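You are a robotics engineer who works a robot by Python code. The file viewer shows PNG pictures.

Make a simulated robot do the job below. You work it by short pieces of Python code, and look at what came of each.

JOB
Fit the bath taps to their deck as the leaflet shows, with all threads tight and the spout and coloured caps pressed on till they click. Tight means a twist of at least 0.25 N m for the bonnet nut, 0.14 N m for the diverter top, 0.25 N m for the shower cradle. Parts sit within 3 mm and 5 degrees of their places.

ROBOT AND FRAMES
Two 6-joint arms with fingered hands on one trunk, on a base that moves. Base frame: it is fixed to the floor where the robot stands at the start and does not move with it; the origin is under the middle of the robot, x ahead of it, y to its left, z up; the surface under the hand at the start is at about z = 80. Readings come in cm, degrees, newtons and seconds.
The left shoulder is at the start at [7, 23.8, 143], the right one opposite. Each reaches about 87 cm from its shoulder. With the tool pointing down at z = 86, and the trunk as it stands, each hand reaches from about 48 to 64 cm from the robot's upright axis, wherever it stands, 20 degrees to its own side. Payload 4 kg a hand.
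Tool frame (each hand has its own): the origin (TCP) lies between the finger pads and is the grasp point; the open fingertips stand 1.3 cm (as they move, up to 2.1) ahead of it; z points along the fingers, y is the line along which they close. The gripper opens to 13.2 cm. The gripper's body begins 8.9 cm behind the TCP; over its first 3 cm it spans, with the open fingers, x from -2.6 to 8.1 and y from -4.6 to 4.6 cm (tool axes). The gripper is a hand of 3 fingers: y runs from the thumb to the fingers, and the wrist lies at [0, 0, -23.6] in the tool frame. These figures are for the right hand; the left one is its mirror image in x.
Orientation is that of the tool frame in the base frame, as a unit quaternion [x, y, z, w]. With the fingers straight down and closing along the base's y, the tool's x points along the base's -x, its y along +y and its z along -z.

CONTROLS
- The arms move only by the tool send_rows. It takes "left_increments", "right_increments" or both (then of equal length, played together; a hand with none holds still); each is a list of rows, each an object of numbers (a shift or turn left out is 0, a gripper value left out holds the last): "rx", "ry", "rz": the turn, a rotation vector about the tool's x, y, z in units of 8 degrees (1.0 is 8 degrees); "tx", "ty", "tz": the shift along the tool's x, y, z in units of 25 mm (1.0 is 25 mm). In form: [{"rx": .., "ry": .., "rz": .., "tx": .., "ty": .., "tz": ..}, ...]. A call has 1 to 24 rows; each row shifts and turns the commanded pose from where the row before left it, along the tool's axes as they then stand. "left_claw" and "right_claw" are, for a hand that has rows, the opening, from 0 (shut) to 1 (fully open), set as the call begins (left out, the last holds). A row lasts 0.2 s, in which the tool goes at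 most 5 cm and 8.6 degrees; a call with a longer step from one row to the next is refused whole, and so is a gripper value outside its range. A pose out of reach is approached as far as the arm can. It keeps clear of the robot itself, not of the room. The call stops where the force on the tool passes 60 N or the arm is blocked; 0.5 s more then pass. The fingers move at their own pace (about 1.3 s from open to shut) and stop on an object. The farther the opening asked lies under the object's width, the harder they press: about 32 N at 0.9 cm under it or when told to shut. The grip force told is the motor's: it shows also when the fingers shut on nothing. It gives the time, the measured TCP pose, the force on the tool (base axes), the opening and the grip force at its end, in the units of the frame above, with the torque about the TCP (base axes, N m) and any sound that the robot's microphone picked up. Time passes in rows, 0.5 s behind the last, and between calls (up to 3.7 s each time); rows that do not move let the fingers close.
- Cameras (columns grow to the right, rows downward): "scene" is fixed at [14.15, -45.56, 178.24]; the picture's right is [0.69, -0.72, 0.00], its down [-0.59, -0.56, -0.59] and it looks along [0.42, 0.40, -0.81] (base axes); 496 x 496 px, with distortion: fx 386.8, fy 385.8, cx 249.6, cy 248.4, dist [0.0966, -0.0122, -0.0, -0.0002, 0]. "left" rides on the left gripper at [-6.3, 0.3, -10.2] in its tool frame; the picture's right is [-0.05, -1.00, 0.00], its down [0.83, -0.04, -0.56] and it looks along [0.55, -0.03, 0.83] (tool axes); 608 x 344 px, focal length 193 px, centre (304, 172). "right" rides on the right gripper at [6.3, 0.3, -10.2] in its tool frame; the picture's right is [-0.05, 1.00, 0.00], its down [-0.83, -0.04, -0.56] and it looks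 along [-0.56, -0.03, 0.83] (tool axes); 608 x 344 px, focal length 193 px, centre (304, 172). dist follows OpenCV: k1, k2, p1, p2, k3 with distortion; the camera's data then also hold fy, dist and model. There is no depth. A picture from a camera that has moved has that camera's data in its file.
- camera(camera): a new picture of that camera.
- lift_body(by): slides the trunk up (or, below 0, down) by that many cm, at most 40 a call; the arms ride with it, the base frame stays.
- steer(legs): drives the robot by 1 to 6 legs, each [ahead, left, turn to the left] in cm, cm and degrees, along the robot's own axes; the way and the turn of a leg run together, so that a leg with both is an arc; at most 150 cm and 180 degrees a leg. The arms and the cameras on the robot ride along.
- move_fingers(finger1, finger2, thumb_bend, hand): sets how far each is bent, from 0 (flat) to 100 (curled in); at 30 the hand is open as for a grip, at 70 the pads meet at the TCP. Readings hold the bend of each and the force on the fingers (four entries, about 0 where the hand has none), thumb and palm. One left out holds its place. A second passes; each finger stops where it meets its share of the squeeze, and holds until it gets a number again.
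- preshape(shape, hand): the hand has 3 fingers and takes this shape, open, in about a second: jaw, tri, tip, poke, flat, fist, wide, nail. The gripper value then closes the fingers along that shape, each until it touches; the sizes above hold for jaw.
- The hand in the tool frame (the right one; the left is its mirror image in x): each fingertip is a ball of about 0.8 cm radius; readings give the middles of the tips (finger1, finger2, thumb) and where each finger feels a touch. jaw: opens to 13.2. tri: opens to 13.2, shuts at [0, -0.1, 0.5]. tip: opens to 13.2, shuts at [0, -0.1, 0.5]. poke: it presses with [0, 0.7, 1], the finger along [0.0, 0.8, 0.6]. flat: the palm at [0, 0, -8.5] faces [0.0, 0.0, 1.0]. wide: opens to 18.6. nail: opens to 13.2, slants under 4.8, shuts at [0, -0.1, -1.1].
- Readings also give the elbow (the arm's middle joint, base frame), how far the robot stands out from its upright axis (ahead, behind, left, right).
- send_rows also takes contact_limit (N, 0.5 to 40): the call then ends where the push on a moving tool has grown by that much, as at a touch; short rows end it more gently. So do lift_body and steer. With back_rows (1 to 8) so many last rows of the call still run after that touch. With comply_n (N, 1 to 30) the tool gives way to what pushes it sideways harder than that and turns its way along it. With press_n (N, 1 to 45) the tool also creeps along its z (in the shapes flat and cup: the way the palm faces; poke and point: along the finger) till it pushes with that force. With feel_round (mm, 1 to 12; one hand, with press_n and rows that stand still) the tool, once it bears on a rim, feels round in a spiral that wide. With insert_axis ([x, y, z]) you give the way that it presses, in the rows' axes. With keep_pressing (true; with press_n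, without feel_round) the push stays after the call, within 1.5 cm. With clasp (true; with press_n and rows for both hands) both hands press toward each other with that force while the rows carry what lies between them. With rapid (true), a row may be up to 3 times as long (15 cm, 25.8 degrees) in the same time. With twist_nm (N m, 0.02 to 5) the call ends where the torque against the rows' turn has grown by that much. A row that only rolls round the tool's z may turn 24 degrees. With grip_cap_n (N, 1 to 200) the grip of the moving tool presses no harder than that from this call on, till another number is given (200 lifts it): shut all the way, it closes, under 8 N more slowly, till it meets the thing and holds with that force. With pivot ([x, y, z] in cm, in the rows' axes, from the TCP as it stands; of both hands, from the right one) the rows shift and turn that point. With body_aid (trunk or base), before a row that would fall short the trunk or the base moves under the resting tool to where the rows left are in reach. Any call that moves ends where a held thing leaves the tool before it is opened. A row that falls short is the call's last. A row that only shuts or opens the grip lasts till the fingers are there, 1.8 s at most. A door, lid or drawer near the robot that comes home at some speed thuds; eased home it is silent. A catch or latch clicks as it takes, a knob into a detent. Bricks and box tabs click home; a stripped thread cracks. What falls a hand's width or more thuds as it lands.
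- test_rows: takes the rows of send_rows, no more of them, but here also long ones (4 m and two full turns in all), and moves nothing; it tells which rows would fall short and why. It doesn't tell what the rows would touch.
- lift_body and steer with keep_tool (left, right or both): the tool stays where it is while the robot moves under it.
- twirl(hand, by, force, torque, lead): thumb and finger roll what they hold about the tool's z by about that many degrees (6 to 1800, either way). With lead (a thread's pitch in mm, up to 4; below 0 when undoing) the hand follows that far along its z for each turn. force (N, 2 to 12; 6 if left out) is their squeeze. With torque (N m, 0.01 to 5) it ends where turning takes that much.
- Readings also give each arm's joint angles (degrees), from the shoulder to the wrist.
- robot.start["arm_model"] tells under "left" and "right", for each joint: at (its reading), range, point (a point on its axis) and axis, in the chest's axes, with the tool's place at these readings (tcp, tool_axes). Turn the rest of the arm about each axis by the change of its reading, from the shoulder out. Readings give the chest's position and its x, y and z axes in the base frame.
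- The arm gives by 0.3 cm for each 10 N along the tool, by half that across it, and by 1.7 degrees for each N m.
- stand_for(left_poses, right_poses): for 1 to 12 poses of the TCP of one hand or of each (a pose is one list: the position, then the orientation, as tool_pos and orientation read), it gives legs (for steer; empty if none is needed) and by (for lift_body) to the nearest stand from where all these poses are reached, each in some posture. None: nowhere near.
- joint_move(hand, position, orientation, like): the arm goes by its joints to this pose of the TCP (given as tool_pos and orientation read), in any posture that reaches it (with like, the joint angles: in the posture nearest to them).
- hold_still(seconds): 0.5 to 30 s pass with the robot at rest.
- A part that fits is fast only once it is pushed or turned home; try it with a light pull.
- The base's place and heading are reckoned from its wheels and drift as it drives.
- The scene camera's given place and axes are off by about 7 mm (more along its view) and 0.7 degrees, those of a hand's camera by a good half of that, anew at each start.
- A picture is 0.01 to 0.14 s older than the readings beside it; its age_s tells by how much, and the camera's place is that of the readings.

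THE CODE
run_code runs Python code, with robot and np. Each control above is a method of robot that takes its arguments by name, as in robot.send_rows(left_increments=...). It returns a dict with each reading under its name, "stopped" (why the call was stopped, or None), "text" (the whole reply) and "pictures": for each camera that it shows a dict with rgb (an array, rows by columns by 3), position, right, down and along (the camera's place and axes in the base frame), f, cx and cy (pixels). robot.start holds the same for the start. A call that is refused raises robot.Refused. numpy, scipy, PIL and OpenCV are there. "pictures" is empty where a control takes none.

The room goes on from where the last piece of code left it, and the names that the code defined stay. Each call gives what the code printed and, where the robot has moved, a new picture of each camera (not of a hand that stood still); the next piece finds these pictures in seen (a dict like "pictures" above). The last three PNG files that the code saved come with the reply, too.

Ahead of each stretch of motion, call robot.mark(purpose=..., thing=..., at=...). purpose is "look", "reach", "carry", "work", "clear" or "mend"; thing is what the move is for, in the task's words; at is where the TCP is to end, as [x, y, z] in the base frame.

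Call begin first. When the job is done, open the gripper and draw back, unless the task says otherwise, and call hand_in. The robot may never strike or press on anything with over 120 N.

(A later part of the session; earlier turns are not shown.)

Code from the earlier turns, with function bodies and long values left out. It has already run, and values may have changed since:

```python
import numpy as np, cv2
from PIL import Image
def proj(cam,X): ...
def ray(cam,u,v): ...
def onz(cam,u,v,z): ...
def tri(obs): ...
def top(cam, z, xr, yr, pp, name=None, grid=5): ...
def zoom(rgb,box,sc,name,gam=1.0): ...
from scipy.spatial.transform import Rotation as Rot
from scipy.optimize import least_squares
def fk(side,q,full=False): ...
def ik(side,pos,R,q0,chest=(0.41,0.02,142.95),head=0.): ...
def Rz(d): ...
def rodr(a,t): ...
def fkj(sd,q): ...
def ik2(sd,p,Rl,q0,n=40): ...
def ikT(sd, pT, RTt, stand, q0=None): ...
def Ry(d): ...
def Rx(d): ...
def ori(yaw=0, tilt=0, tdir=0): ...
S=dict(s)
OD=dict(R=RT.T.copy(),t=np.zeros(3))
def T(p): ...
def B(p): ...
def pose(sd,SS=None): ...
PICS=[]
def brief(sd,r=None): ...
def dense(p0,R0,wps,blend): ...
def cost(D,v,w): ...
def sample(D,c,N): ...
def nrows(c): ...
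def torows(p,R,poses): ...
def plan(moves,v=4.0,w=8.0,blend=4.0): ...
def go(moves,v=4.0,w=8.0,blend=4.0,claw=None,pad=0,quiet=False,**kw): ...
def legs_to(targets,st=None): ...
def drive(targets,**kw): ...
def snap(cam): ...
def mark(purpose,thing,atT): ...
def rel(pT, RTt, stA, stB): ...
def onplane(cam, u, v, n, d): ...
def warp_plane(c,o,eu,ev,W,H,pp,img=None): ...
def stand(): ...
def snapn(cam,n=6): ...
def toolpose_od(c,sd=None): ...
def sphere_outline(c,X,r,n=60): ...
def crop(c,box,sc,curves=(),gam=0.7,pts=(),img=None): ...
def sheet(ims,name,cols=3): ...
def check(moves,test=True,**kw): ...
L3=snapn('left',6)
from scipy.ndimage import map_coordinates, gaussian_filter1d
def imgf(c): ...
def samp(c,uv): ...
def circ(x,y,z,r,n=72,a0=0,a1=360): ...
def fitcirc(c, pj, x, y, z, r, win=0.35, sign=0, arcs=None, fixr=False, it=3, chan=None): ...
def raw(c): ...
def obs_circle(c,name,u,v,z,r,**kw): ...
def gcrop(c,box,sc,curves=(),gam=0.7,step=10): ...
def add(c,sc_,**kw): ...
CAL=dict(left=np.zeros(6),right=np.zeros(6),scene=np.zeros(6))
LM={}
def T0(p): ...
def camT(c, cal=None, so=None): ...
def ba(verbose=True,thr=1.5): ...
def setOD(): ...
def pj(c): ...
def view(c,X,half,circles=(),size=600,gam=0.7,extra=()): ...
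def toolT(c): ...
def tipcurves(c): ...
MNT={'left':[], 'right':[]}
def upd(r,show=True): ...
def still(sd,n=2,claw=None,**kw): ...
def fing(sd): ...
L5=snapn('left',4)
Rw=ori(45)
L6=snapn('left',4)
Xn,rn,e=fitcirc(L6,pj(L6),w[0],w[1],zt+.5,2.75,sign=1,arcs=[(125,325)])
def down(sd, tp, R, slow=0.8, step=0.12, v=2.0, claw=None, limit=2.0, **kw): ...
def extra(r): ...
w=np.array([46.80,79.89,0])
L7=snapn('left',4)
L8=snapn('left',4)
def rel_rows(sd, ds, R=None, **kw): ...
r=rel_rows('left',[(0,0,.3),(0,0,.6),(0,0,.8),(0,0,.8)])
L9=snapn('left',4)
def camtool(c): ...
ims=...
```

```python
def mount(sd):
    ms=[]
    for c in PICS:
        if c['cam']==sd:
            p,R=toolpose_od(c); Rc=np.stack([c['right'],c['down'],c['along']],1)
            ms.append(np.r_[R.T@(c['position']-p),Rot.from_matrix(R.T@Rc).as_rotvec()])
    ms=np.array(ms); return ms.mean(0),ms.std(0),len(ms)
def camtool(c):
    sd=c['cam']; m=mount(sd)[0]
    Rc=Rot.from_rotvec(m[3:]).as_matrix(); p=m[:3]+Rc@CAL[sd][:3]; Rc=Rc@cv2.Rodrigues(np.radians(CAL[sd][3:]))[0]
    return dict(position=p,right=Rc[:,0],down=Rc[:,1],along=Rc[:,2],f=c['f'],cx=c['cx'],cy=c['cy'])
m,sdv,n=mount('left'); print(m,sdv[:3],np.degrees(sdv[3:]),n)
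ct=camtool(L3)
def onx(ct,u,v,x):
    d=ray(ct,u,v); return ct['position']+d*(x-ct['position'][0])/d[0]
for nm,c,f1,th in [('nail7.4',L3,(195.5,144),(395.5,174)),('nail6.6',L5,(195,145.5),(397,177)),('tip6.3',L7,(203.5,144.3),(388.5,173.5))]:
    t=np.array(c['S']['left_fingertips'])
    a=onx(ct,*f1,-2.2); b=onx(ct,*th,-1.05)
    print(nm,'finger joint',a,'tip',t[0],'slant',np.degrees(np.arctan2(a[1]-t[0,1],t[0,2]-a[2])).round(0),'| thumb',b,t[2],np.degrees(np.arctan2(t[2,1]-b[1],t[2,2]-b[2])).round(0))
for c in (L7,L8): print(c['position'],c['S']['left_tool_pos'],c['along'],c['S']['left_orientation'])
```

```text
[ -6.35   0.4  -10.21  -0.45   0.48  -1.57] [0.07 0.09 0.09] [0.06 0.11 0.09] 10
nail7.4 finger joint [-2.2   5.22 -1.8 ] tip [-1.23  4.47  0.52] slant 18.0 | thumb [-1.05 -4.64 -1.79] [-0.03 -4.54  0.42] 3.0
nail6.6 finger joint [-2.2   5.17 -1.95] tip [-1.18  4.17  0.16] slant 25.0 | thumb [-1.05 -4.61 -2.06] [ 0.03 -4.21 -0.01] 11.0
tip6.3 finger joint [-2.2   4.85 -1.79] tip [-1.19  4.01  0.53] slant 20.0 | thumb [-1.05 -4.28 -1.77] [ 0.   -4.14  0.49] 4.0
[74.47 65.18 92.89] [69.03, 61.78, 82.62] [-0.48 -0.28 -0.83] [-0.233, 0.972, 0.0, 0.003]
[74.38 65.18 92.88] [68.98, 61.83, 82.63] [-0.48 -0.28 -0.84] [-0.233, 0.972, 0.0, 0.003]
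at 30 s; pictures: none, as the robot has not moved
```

```python
mark('mend','washer (left one)',(w[0],w[1],82.0))
zt=81.24
r=rel_rows('left',[(0,0,.8),(0,0,.7)])
r=upd(robot.preshape(shape='nail',hand='left'))
L10=snapn('left',4)
Xn,rn,e=fitcirc(L10,pj(L10),w[0],w[1],zt+.5,2.72,sign=1,arcs=[(125,325)]); print(Xn,rn,e)
Xi,ri,e=fitcirc(L10,pj(L10),w[0],w[1],zt+.5,1.6,sign=-1,arcs=[(-50,140)],win=.25); print(Xi,ri,e)
w=np.r_[(Xn[:2]+Xi[:2])/2,0]
go({'left':[(w-0.1*Rw[:,1]+[0,0,83.6],Rw)]},v=0.5,claw=0.41); fing('left')
L11=snapn('left',4)
sheet([crop(L11,(200,100,400,230),6,tipcurves(L11)+[pj(L11)(circ(*Xn,2.72))],gam=0.5)],'a.png',2)
```

```text
t=31.3 left T [47.22 79.97 85.19] yaw 44.8 tilt 0.4 F [ 0.47 -0.16 -0.5 ] M [-0.01 -0.    0.  ] w 0.0 g 5.9 q [-50.0, 70.6, 0.0, 71.7, 93.5, -37.0, 129.0] stop: None
[46.68 79.95 81.74] 2.7202912861044157 0.008518848517439892
[46.72 79.97 81.74] 1.5796240943109447 0.014343645302191677
t=33.7 left T [46.67 79.63 83.52] yaw 44.8 tilt 0.4 F [0.35 0.22 0.2 ] M [-0.01 -0.03 -0.03] w 5.92 g 1.8 q [-44.7, 65.4, 0.0, 69.2, 87.6, -39.9, 128.1] stop: None
  tips [[-1.16, 3.49, -0.62], [1.19, 3.58, -0.63], [-0.06, -3.97, -0.23]] ff [0.1, 0.1, 0.0, 0.0, 0.1, 0.0] bend [56.0, 56.0, 42.0]
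at 34 s; pictures: scene, left, a.png
```

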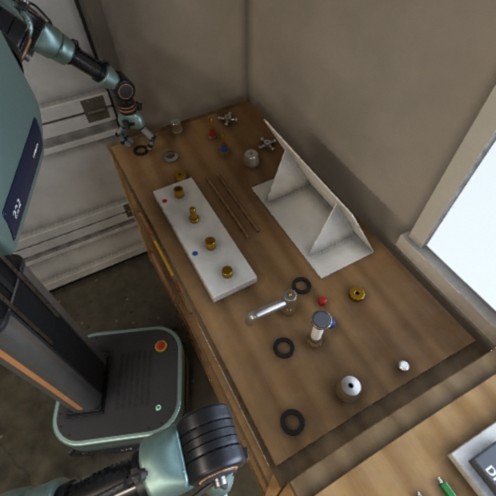

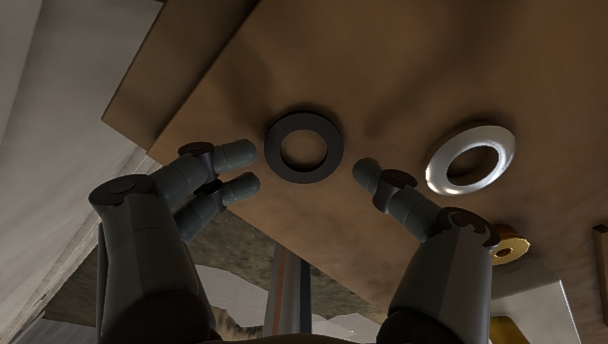

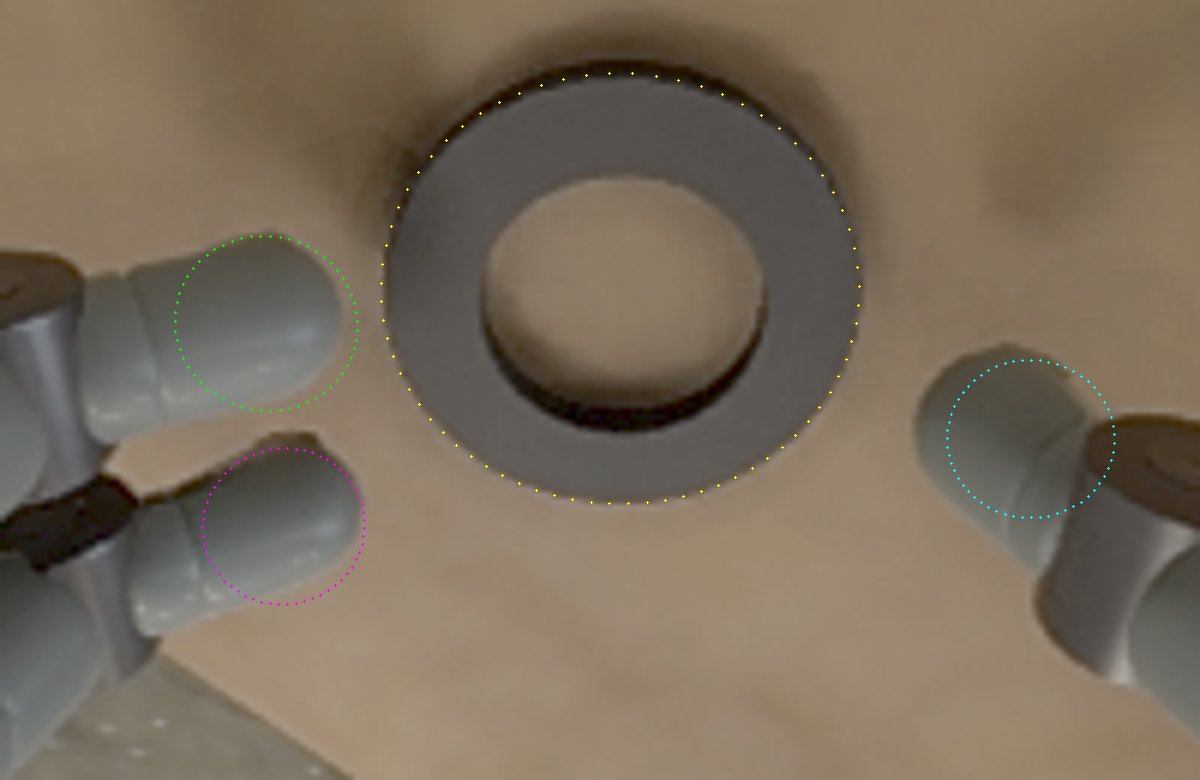

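```python
CUR={}
_upd=upd
def upd(r,show=True):
    if 'time' in r and r['time']!=S.get('time'): CUR.clear()
    return _upd(r)
def pose_read(sd,SS=None):
    SS=SS or S
    return T(SS[sd+'_tool_pos']), OD['R']@Rot.from_quat(SS[sd+'_orientation']).as_matrix()
def pose(sd,SS=None):
    if SS is None and sd in CUR: return CUR[sd]
    return pose_read(sd,SS)
def toolc(c):
    # tool pose that goes with the picture's camera pose
    a=camT(c); b=camtool(c); Ra=np.stack([a['right'],a['down'],a['along']],1); Rb=np.stack([b['right'],b['down'],b['along']],1)
    R=Ra@Rb.T; return a['position']-R@b['position'],R
def sync(c): CUR[c['cam']]=toolc(c)
def intool(c,X):
    p,R=toolc(c); return (np.array(X)-p)@R
def tipcurves(c):
    return [sphere_outline(camtool(c),t,0.8) for t in np.array(c['S'][c['cam']+'_fingertips'])]
def washer(c,x,y,z,yaw):
    a=yaw if c['cam']=='left' else yaw+180
    Xn,rn,e=fitcirc(c,pj(c),x,y,z,2.72,sign=1,arcs=[(a+85,a+275)]); Xi,ri,e2=fitcirc(c,pj(c),Xn[0],Xn[1],z,1.6,sign=-1,arcs=[(a-90,a+90)],win=.25)
    print('washer',Xn,round(rn,3),round(e,3),Xi,round(ri,3),round(e2,3)); return (Xn+Xi)/2
X=washer(L11,w[0],w[1],zt+.5,45); print(intool(L11,X),toolc(L11)[0],pose('left')[0])
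sync(L11)
r=down('left',np.r_[X[:2],81.0]-0.05*Rw[:,1],Rw,slow=0.9,v=1.0,limit=2.5); fing('left')
L12=snapn('left',4)
sheet([crop(L12,(200,100,400,230),6,tipcurves(L12)+[pj(L12)(circ(*X,2.72))],gam=0.5)],'a.png',2)
```

```text
washer [46.7  79.93 81.74] 2.727 0.009 [46.72 79.95 81.74] 1.6 0.013
[-0.2   0.08  1.8 ] [46.61 79.74 83.54] [46.67 79.63 83.52]
t=36.1 left T [46.79 79.9  81.36] yaw 45.3 tilt 0.6 F [0.32 0.31 0.1 ] M [-0.03  0.02 -0.02] w 5.38 g 0.1 q [-35.9, 59.2, 0.0, 62.5, 82.2, -45.1, 124.0] stop: stopped in row 8 (left hand): the force on the tool changed by as much as was asked; the commanded pose now lies on the row's line, as far along as the tool got
  tips [[-1.16, 3.52, -0.75], [1.17, 3.55, -0.72], [0.01, -3.57, -0.81]] ff [0.1, 0.1, 0.0, 0.1, 0.0, 0.0] bend [56.0, 56.0, 42.0]
at 36 s; pictures: scene, left, a.png
```

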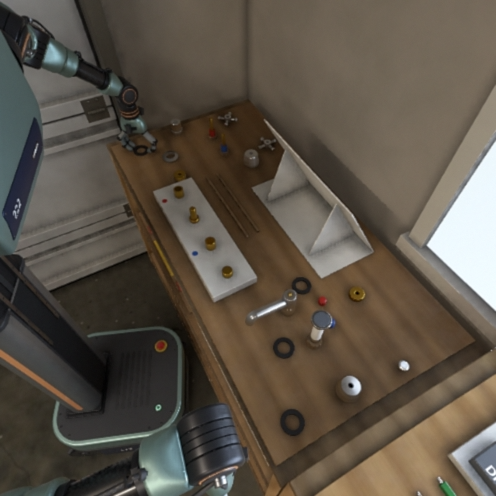

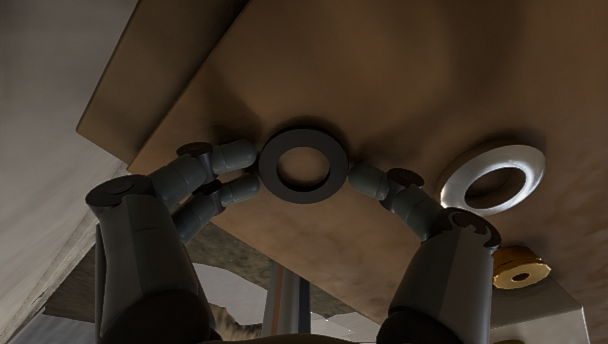

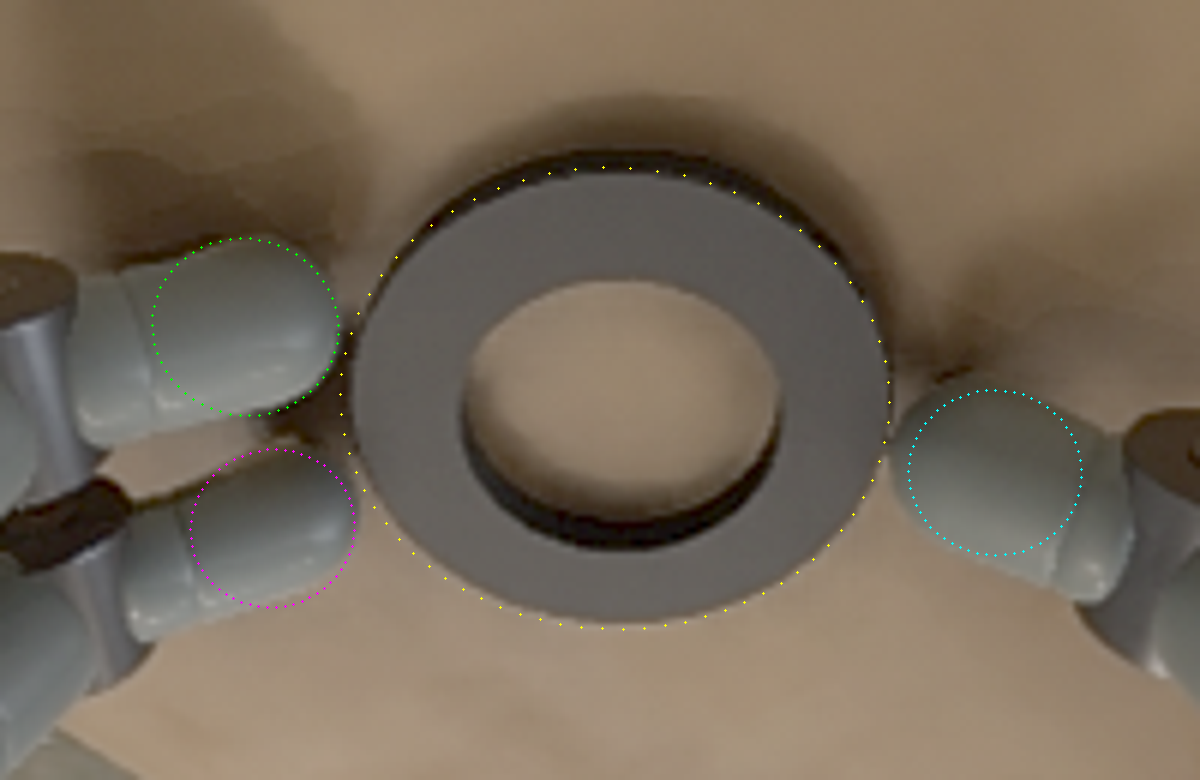

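```python
r=still('left',6,claw=0.375,press_n=5); fing('left'); print(r['left_mean force'])
L13=snapn('left',4)
sheet([crop(L13,(200,100,400,230),6,tipcurves(L13),gam=0.5)],'a.png',2)
```

```text
t=37.4 left T [46.87 79.86 81.2 ] yaw 45.2 tilt 0.5 F [-0.74 -0.97  3.1 ] M [-0.02 -0.07 -0.01] w 4.99 g 3.6 q [-34.8, 58.4, 0.0, 61.5, 81.6, -45.4, 123.3] stop: None
  > left_touch: [[-1.11, 2.58, -0.61], [0.88, 2.64, -0.6], [-0.12, -2.85, -0.39]]
  tips [[-1.18, 3.02, -0.95], [1.27, 3.19, -1.02], [0.04, -3.27, -1.01]] ff [1.4, 0.8, 0.1, 0.0, 4.1, 0.1] bend [59.0, 59.0, 42.0]
[0.19, -0.36, 2.23]
at 37 s; pictures: scene, left, a.png
```

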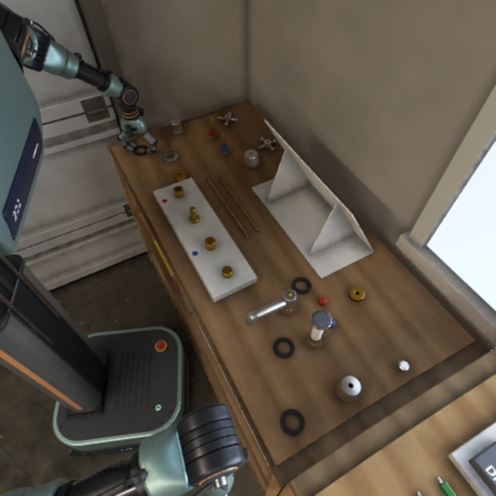

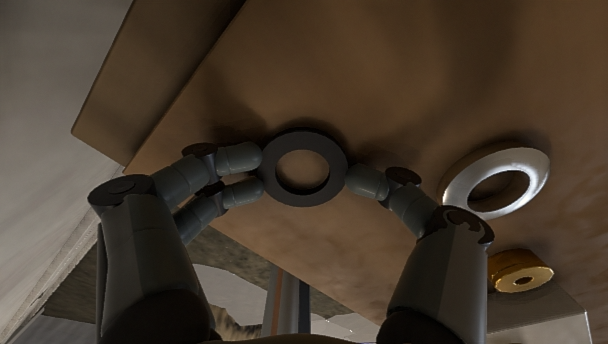

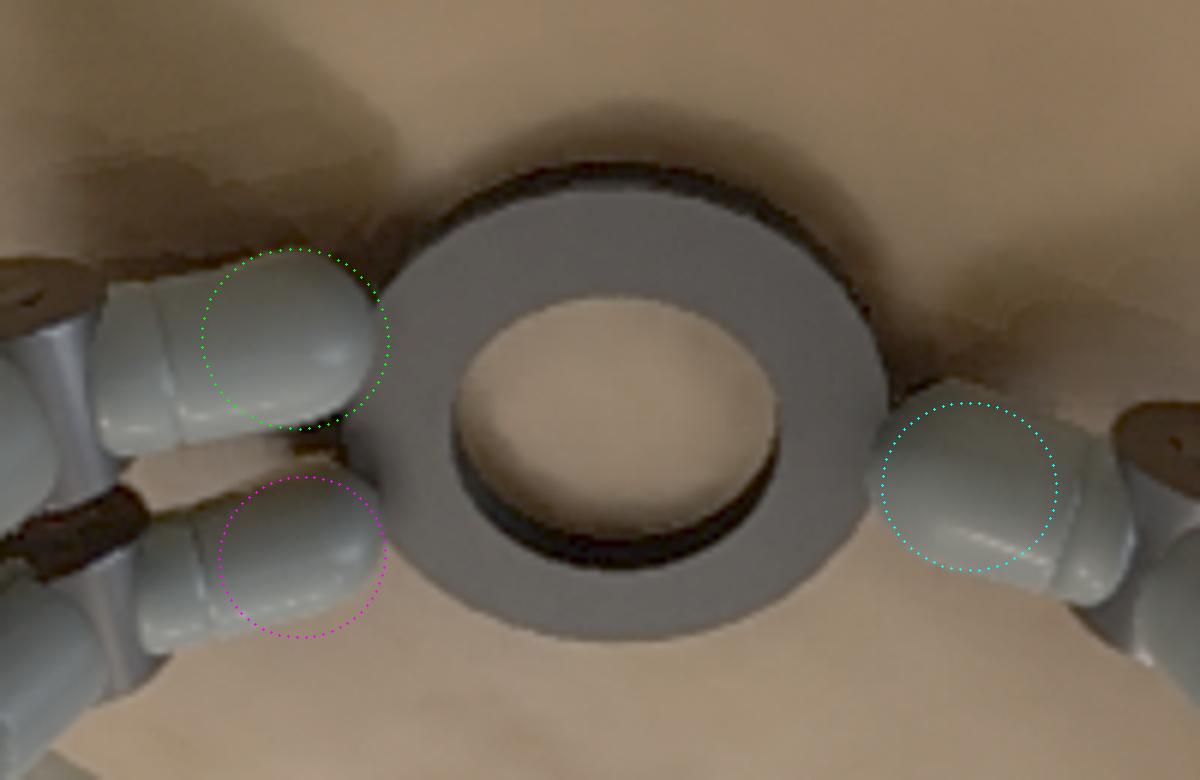

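```python
r=still('left',4,press_n=9); fing('left'); print(r['left_mean force'])
r=still('left',2,claw=0,press_n=7,grip_cap_n=6); fing('left'); print(r['left_mean force'])
L14=snapn('left',4)
sheet([crop(L14,(200,100,400,230),6,tipcurves(L14),gam=0.5)],'a.png',2)
```

```text
t=38.6 left T [46.95 79.9  81.02] yaw 45.2 tilt 0.4 F [-0.67 -0.53  8.  ] M [-0.1  -0.11 -0.01] w 4.89 g 0.7 q [-34.0, 57.9, 0.0, 60.7, 81.4, -45.5, 122.5] stop: None
  > left_touch: [[-0.96, 2.54, -0.74], [0.94, 2.67, -0.62], [-0.21, -2.77, -0.25]]
  tips [[-1.18, 3.08, -1.03], [1.27, 3.19, -1.02], [-0.02, -3.39, -1.11]] ff [0.9, 1.5, 0.0, 0.1, 7.5, 0.0] bend [59.0, 59.0, 42.0]
[-0.49, -0.62, 6.57]
t=39.4 left T [46.94 79.91 80.99] yaw 45.3 tilt 0.3 F [-0.45 -0.88  7.7 ] M [-0.04 -0.06 -0.04] w 4.87 g 5.4 q [-34.1, 57.9, 0.0, 60.8, 81.3, -45.6, 122.7] stop: None
  > left_touch: [[-1.07, 2.67, -0.86], [0.91, 2.64, -0.54], [-0.23, -2.73, -0.53]]
  tips [[-1.18, 3.13, -1.12], [1.27, 3.19, -1.02], [0.02, -3.3, -1.07]] ff [2.2, 3.0, 0.1, 0.0, 7.1, 0.1] bend [60.0, 59.0, 42.0]
[-0.47, -1.05, 7.21]
at 39 s; pictures: scene, a.png
```

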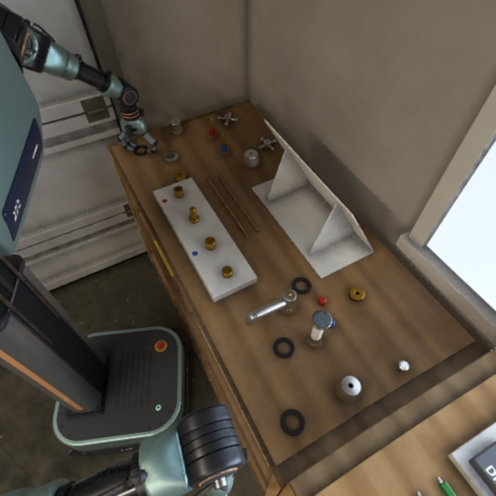

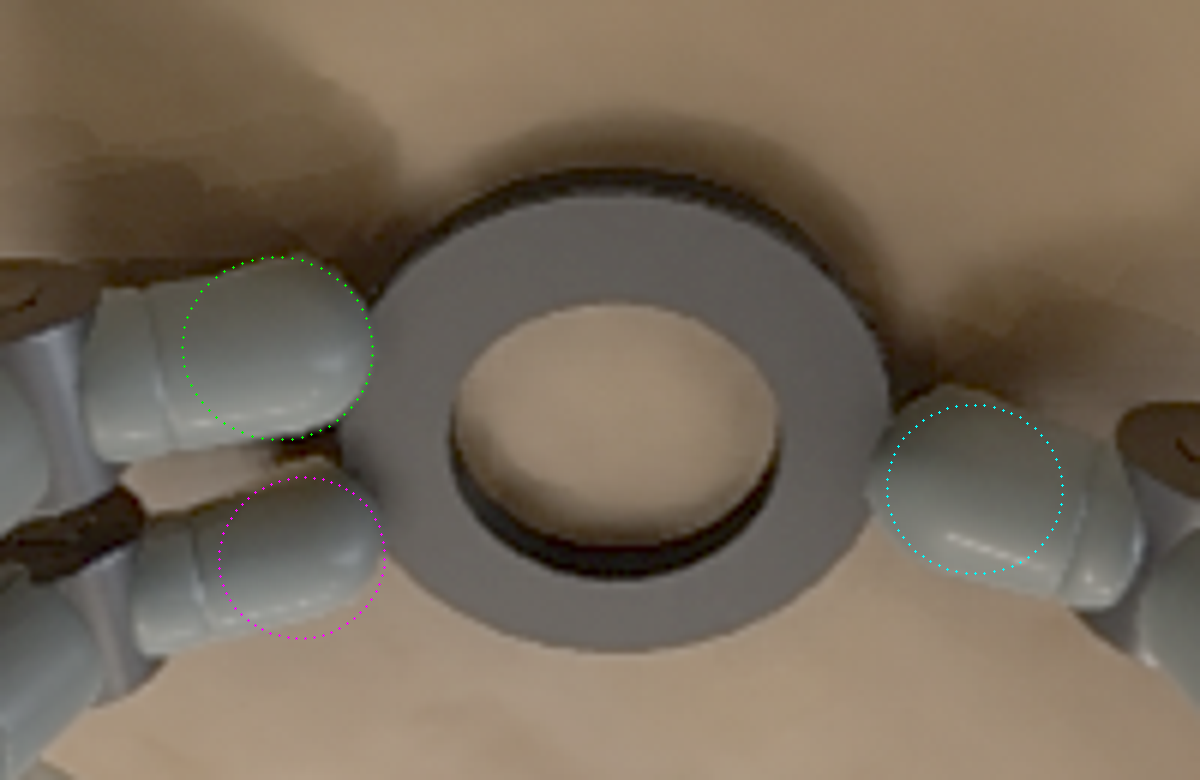

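```python
mark('carry','washer onto the hot valve body',(49.31,49.46,86.5))
r=rel_rows('left',[(0,0,.3),(0,0,.5),(0,0,.8),(0,0,.8)]); fing('left')
L15=snapn('left',4)
sheet([crop(L15,(200,100,400,230),6,tipcurves(L15),gam=0.5)],'a.png',2)
```

```text
t=40.7 left T [46.79 79.88 83.14] yaw 45.2 tilt 0.4 F [ 0.25 -0.13  0.4 ] M [ 0.   -0.01 -0.01] w 4.87 g 5.7 q [-42.0, 63.9, 0.0, 67.2, 86.5, -42.4, 127.1] stop: None
  > left_touch: [[-0.71, 2.66, -0.37], [0.73, 2.68, -0.16], [-0.09, -2.61, -0.7]]
  tips [[-1.18, 3.13, -1.12], [1.26, 3.11, -0.99], [-0.07, -3.2, -1.19]] ff [1.8, 1.9, 0.1, 0.1, 2.9, 0.0] bend [60.0, 59.0, 42.0]
at 41 s; pictures: scene, left, a.png
```

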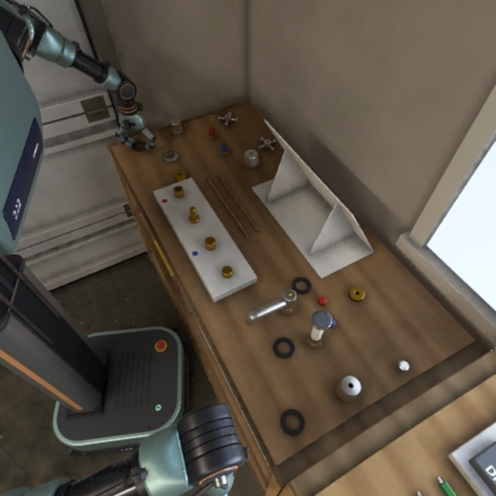

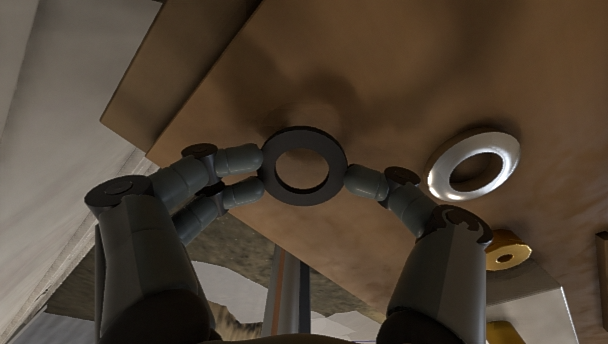

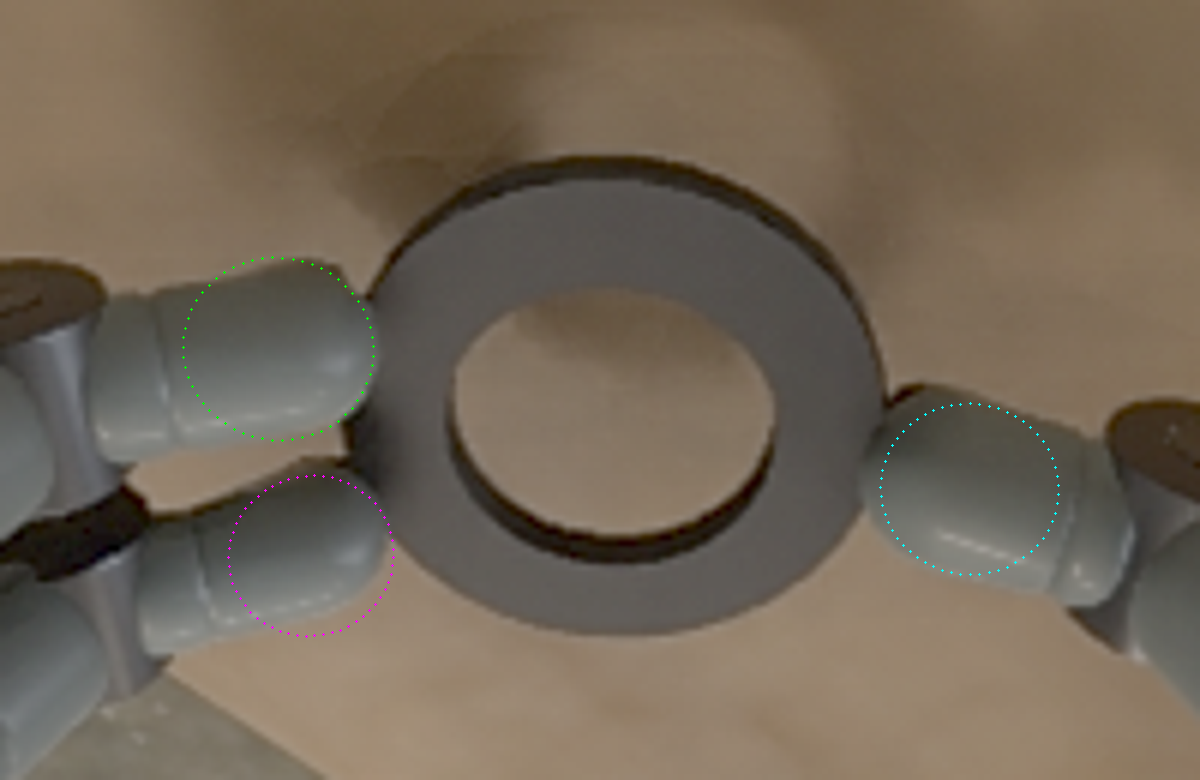

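```python
hot=LM['hot'].copy(); Rp=ori(5)
mv={'left':[((47.2,77,89),ori(42)),((49.2,53,91),ori(8)),((hot[0],hot[1],88.3),Rp)]}
check(mv,v=3,blend=4)
go(mv,v=3,blend=4); fing('left')
L16=snapn('left',6)
sheet([crop(L16,(200,100,400,230),6,[pj(L16)(circ(*hot,1.5)),pj(L16)(circ(*hot,1.1))],gam=0.6)],'a.png',2)
```

```text
left 13 rows, worst ik 20.17 q end [-66. 141.   0. 111.  46. -15. 172.] min [-66.  68.   0.  72.  46. -40. 131.] max [-47. 141.   0. 113. 106. -15. 172.] elbow end [ 51.53  54.04 150.31]
left hand would fall short: row 3, 4 (row 3: joint 1 at its end (1 is at the shoulder); short by 2.7 cm and 3.0 degrees; another posture of the arm reaches the last pose; with body_aid the robot looks for a place from which the rows are in reach)
t=41.8 left T [47.29 77.34 87.12] yaw 42.4 tilt 0.2 F [-0.79 -0.15 -0.5 ] M [ 0.03 -0.   -0.03] w 4.83 g 6.1 q [-67.7, 86.3, 0.0, 80.4, 109.4, -23.7, 130.9] stop: None
  > left_touch: [[-0.68, 2.68, -0.39], [0.72, 2.66, -0.26], [-0.18, -2.63, -0.68]]
  > left hand out of reach, approached as far as the arm can: row 3 (row 3: joint 1 at its end (1 is at the shoulder); short by 2.6 cm and 2.0 degrees)
  tips [[-1.18, 3.13, -1.12], [1.26, 3.11, -0.99], [-0.07, -3.2, -1.19]] ff [2.7, 2.4, 0.0, 0.1, 4.4, 0.1] bend [60.0, 59.0, 42.0]
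at 42 s; pictures: scene, left, a.png
```

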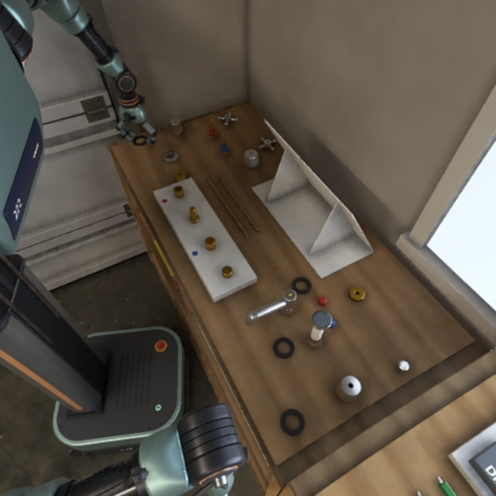

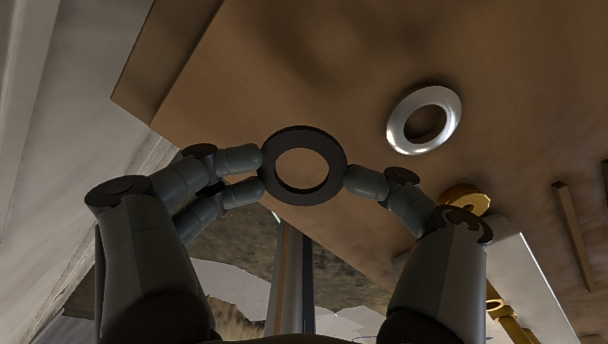

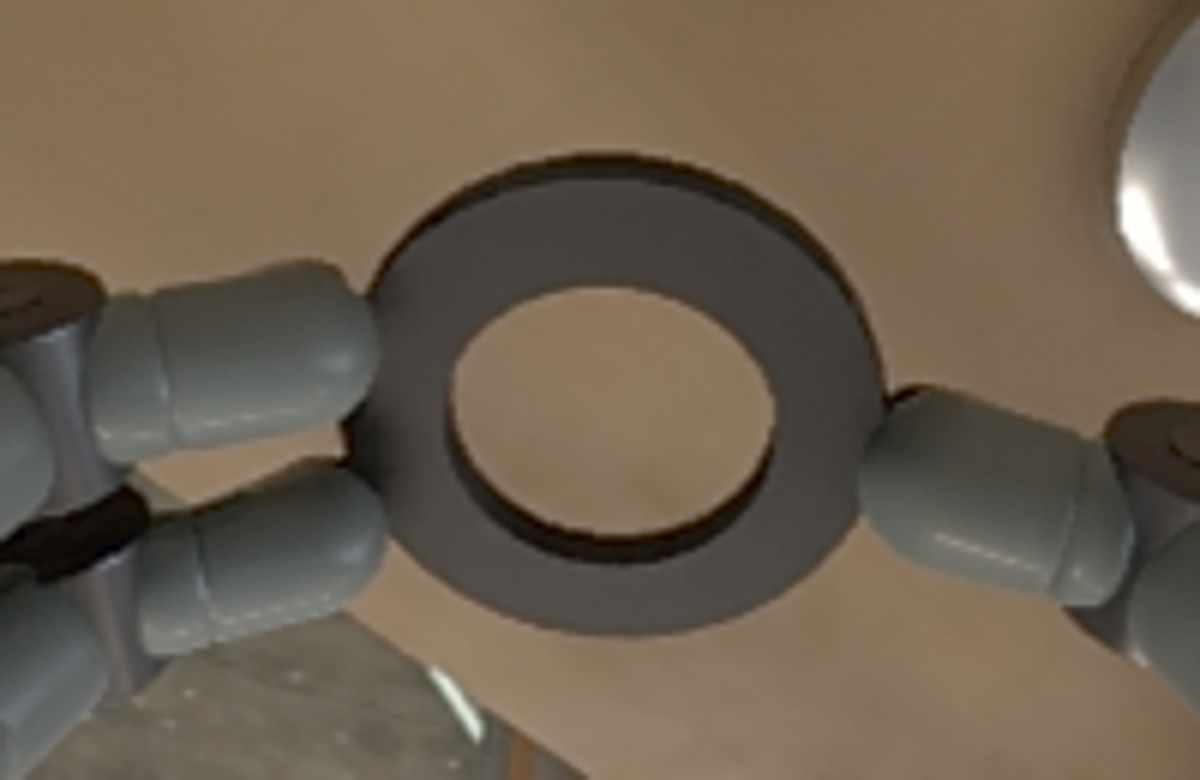

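```python
def simq(sd,PS,st=None,q0=None,ch=None):
    q=np.array(S[sd+'_joint angles'] if q0 is None else q0,float); worst=0; qs=[q.copy()]; el=[]
    if st is None: st=stand(); ch=T(S['chest position'])
    else: ch=np.array([st[0],st[1],st[3]])+Rz(st[2])@[0.3,0,0]
    Rc=Rz(st[2])
    for p,R in PS:
        q,e=ik2(sd,Rc.T@(p-ch),Rc.T@R,q); worst=max(worst,e); qs.append(q.copy()); el.append(Rc@fkj(sd,q)[3][2]+ch)
    return np.array(qs),worst,np.array(el)
def check(moves,test=True,verbose=True,**kw):
    rows,PS=plan(moves,**kw); ok=True
    for sd in moves:
        qs,worst,el=simq(sd,PS[sd]); dq=np.abs(np.diff(qs,axis=0)).max()
        if worst>0.15: ok=False
        if verbose or not ok: print(sd,len(rows[sd]),'rows, ik',round(worst,2),'dq',round(dq),'end',qs[-1].round(0),'min',qs.min(0).round(0),'max',qs.max(0).round(0),'elbow l',el[:,1].min().round(0),el[:,1].max().round(0),'z',el[:,2].min().round(0))
    if test and ok:
        r=robot.test_rows(**{sd+'_increments':rows[sd][:24] for sd in rows}); t=r['text'].split('\n')[0]
        if 'every row is in reach' not in t: ok=False; print(t[:400])
    return ok
_go=go
def go(moves,v=4.0,w=8.0,blend=4.0,force=False,**kw):
    if not force and not check(moves,verbose=False,v=v,w=w,blend=blend): raise RuntimeError('path fails the test; nothing moved')
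    return _go(moves,v=v,w=w,blend=blend,**kw)
for wps in [[((52,72,86.5),ori(35)),((51,58,88.6),ori(12)),((hot[0],hot[1],88.5),Rp)],
            [((56,70,87),ori(35)),((53,57,89),ori(12)),((hot[0],hot[1],88.5),Rp)],
            [((57,73,86),ori(35)),((54,57,89),ori(12)),((hot[0],hot[1],88.5),Rp)],
            [((54,72,85),ori(35)),((54,61,86.5),ori(20)),((51,54,89),ori(10)),((hot[0],hot[1],88.5),Rp)]]:
    print(check({'left':wps},v=2.5))
```

```text
left 14 rows, ik 0.01 dq 14 end [-23.  38.   0. 109.  35. -83. 130.] min [-68.  38.   0.  80.  35. -83. 130.] max [-23.  86.   0. 109. 109. -24. 141.] elbow l 66.0 75.0 z 118.0
True
left 15 rows, ik 0.01 dq 14 end [-23.  38.   0. 109.  35. -83. 130.] min [-68.  38.   0.  79.  35. -83. 130.] max [-23.  86.   0. 109. 109. -24. 138.] elbow l 66.0 75.0 z 118.0
True
left 16 rows, ik 0.01 dq 15 end [-23.  38.   0. 109.  35. -83. 130.] min [-68.  38.   0.  72.  35. -83. 130.] max [-23.  86.   0. 109. 109. -24. 136.] elbow l 66.0 75.0 z 118.0
True
left 15 rows, ik 0.01 dq 16 end [-23.  38.   0. 109.  35. -83. 130.] min [-68.  38.   0.  77.  35. -83. 130.] max [-23.  86.   0. 109. 109. -24. 136.] elbow l 66.0 75.0 z 118.0
True
at 42 s; pictures: scene
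```

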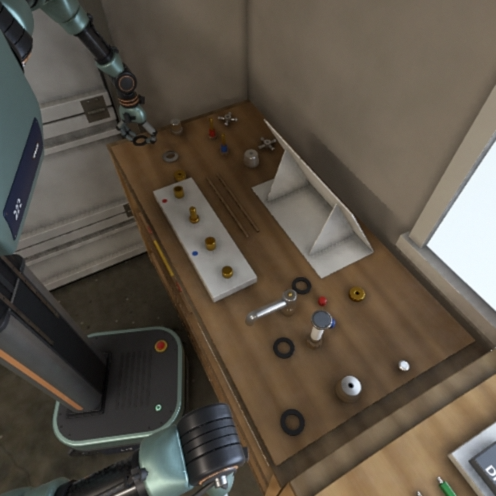

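```python
go({'left':[((52,72,86.8),ori(35)),((51,59,88.9),ori(12)),((hot[0],hot[1],88.5),Rp)]},v=2.5); fing('left')
L17=snapn('left',6)
sheet([crop(L17,(200,100,400,230),6,[pj(L17)(circ(*hot,1.5)),pj(L17)(circ(*hot,1.1))],gam=0.6)],'a.png',2)
```

```text
t=45.6 left T [49.53 49.83 88.54] yaw 5.2 tilt 0.5 F [-0.34  0.73 -0.2 ] M [-0.01  0.03 -0.03] w 4.86 g 6.4 q [-23.6, 39.4, 0.0, 109.6, 35.8, -82.1, 130.9] stop: None
  > left_touch: [[-0.69, 2.72, -0.27], [0.73, 2.77, -0.2], [-0.17, -2.58, -0.66]]
  tips [[-1.18, 3.13, -1.12], [1.26, 3.11, -0.99], [0.01, -3.2, -1.24]] ff [2.5, 2.0, 0.0, 0.1, 4.2, 0.0] bend [60.0, 59.0, 42.0]
at 46 s; pictures: scene, left, a.png
```

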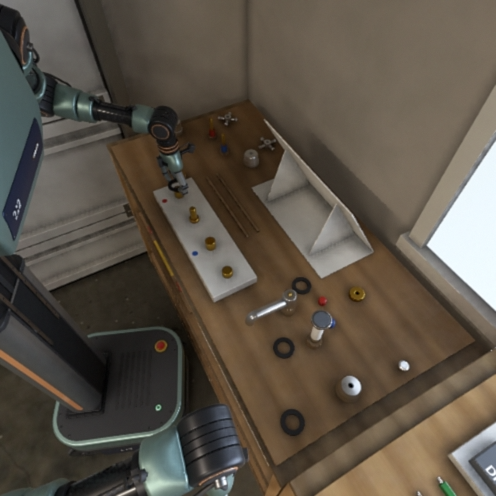

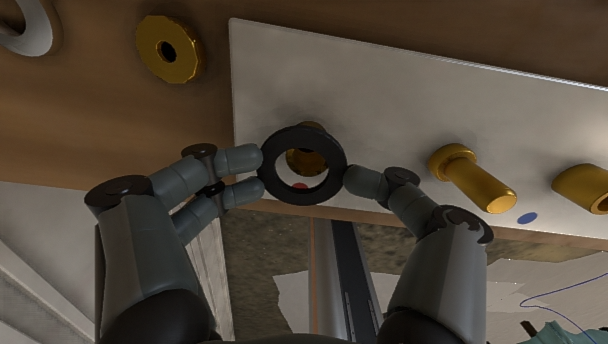

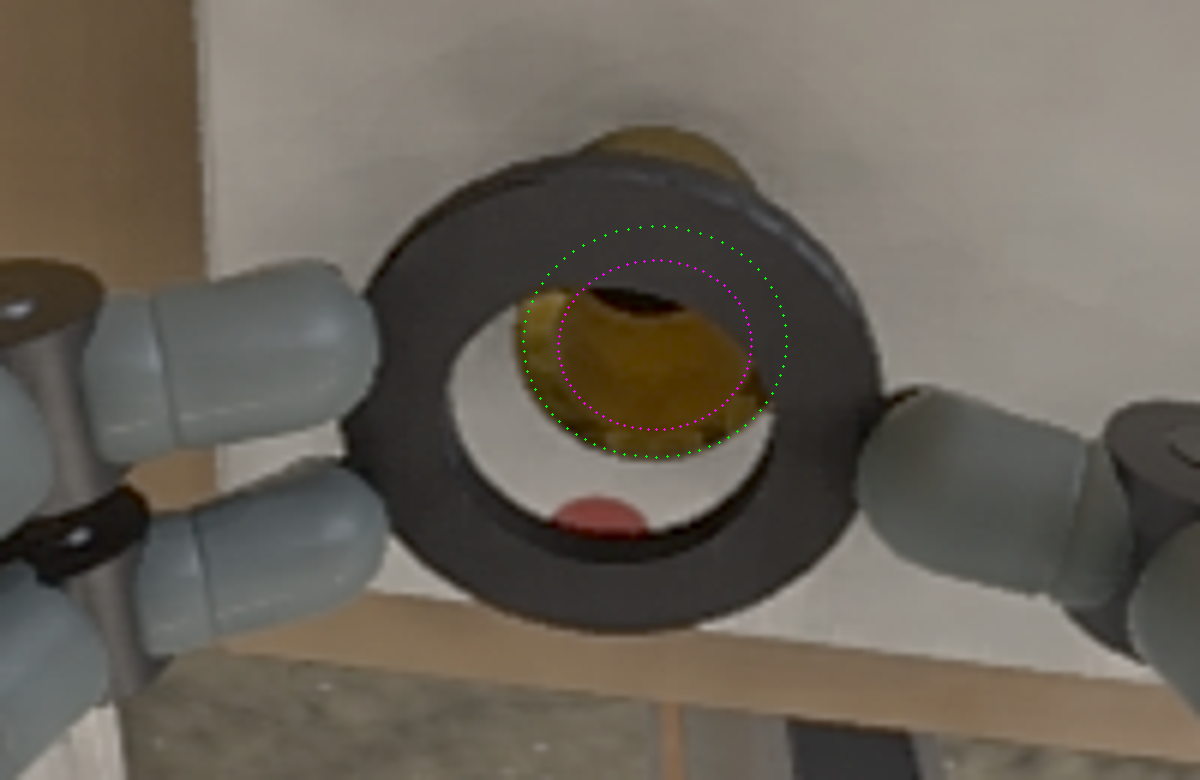

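```python
def edges(c,f,pts,tang,sign,winpx,chan=None):
    uv=f(pts); d=f(pts+1e-3*tang)-uv; d/=np.linalg.norm(d,axis=1,keepdims=True); n=np.c_[d[:,1],-d[:,0]]
    cen=f(pts.mean(0))[0] if False else None
    return uv,n
def fitmodel(c,f,x0,specs,free=(0,1,2,3,4),rfree=(),win=3.0,it=3,prior=None,mask=None):
    # x=(x,y,z,tiltx deg,tilty deg); specs: (r,dz,[(a0,a1)..],sign,chan); f projects points of that frame
    x=np.array(x0,float); rs=np.array([sp[0] for sp in specs],float); free=list(free); rfree=list(rfree)
    angs=[]
    for sp in specs:
        t=np.concatenate([np.arange(a,b+.1,4.) for a,b in sp[2]]); angs.append(np.radians(t))
    def pts(x,rs,k,dr=0):
        Rm=Rx(x[3])@Ry(x[4]); t=angs[k]
        return x[:3]+np.stack([(rs[k]+dr)*np.cos(t),(rs[k]+dr)*np.sin(t),np.full(len(t),specs[k][1])],1)@Rm.T
    for i in range(it):
        E=[]
        for k,sp in enumerate(specs):
            uv=f(pts(x,rs,k)); o=f(pts(x,rs,k,0.01))-uv
            sv=angs[k]; angs[k]=sv+1e-3; tg=f(pts(x,rs,k))-uv; angs[k]=sv
            n=np.c_[tg[:,1],-tg[:,0]]; n/=np.linalg.norm(n,axis=1,keepdims=True); n*=np.sign((n*o).sum(1))[:,None]
            ds=np.linspace(-win-1,win+1,int((win+1)*10)+1); I=samp(c,uv[:,None]+ds[None,:,None]*n[:,None])
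            G=gaussian_filter1d(I,3,axis=1,order=1,mode='nearest'); ch=sp[4] if len(sp)>4 and sp[4] is not None else (1,1,1)
            g=np.linalg.norm(G,axis=2) if sp[3]==0 else sp[3]*(G@np.array(ch,float))
            g=g*(np.abs(ds)<=win); j=np.clip(g.argmax(1),1,len(ds)-2); ar=np.arange(len(uv)); a_,b_,c_=g[ar,j-1],g[ar,j],g[ar,j+1]
            d=ds[j]+np.clip(.5*(a_-c_)/np.minimum(a_-2*b_+c_,-1e-9),-1,1)*(ds[1]-ds[0])
            e=uv+d[:,None]*n; wt=np.sqrt(np.clip(b_/max(np.percentile(b_,60),1e-6),0,1))
            if mask is not None: wt=wt*mask(e)
            E.append((e,n,wt))
        def res(p):
            xx=x.copy(); xx[free]=p[:len(free)]; r2=rs.copy(); r2[rfree]=p[len(free):]
            out=[((f(pts(xx,r2,k))-E[k][0])*E[k][1]).sum(1)*E[k][2] for k in range(len(specs))]
            if prior is not None: out.append(((xx-np.array(x0))/np.array(prior))[free]*0.3)
            return np.concatenate(out)
        o=least_squares(res,np.r_[x[free],rs[rfree]],loss='cauchy',f_scale=0.3); x[free]=o.x[:len(free)]; rs[rfree]=o.x[len(free):]
        win=max(win*0.6,1.5)
    return x,rs,float(np.median(np.abs(o.fun))),[f(pts(x,rs,k)) for k in range(len(specs))]
def pjt(c):
    ct=camtool(c); return lambda X: proj(ct,X)
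# washer geometry from the table views (tool frame: z runs down, camera at -x)
def wspec(side,ro=2.72,ri=1.6,th=0.5):
    o=0 if side=='left' else 180
    return [(ro,0,[(o-55,o+55)],1),(ri,0,[(o+100,o+260)],-1),(ro,th,[(o+130,o+230)],1),(ri,th,[(o-65,o+65)],-1)]
for c in (L6,L7,L10,L11,L12):
    z0=intool(c,[46.72,79.93,zt+.5])
    x,rs,e,cv=fitmodel(c,pjt(c),[*z0,0,0],wspec('left'),free=(0,1,2),rfree=(1,)); print(c['id'],x,z0,rs,round(e,2),'top z',(toolc(c)[0]+toolc(c)[1]@x[:3]))
for c in (L14,L15,L16,L17):
    x,rs,e,cv=fitmodel(c,pjt(c),[0,0,-.55,0,0],wspec('left')); print(c['id'],x,round(e,2))
sheet([crop(L17,(240,110,370,220),8,cv,gam=0.5),gcrop(L17,(410,130,608,240),5),gcrop(L17,(100,0,300,110),5)],'a.png',2)
```

```text
12 [-0.07  0.12  3.8   0.    0.  ] [-0.05  0.2   3.69] [2.72 1.62 2.72 1.6 ] 0.11 top z [46.79 79.88 81.63]
13 [0.2  0.23 0.91 0.   0.  ] [0.19 0.25 0.93] [2.72 1.62 2.72 1.6 ] 0.11 top z [46.72 79.91 81.75]
16 [0.27 0.25 3.34 0.   0.  ] [0.25 0.22 3.37] [2.72 1.62 2.72 1.6 ] 0.12 top z [46.69 79.94 81.77]
17 [-0.21  0.09  1.75  0.    0.  ] [-0.21  0.08  1.81] [2.72 1.62 2.72 1.6 ] 0.13 top z [46.71 79.95 81.8 ]
18 [ 0.04  0.08 -0.19  0.    0.  ] [ 0.    0.13 -0.33] [2.72 1.61 2.72 1.6 ] 0.15 top z [46.72 79.87 81.6 ]
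20 [ 0.05  0.13 -0.66  0.01 -0.03] 0.15
21 [ 0.04  0.18 -0.43  2.37  0.22] 0.24
22 [ 0.04  0.19 -0.39  2.97  1.33] 0.26
23 [ 0.02  0.22 -0.39  3.47  0.19] 0.24
at 46 s; pictures: none, as the robot has not moved
```

```python
_sheet=sheet
def sheet(ims,name,cols=3):
    _sheet(ims,name,cols); im=Image.open(name); m=max(im.size)
    if m>1900: im.resize((im.width*1900//m,im.height*1900//m),Image.LANCZOS).save(name)
sheet([crop(L17,(240,110,370,220),6,cv,gam=0.5),gcrop(L17,(410,130,608,240),4.5),gcrop(L17,(100,0,300,110),4.5),gcrop(L16,(370,70,540,330),2.6)],'a.png',2)
```

```text
at 46 s; pictures: a.png
```

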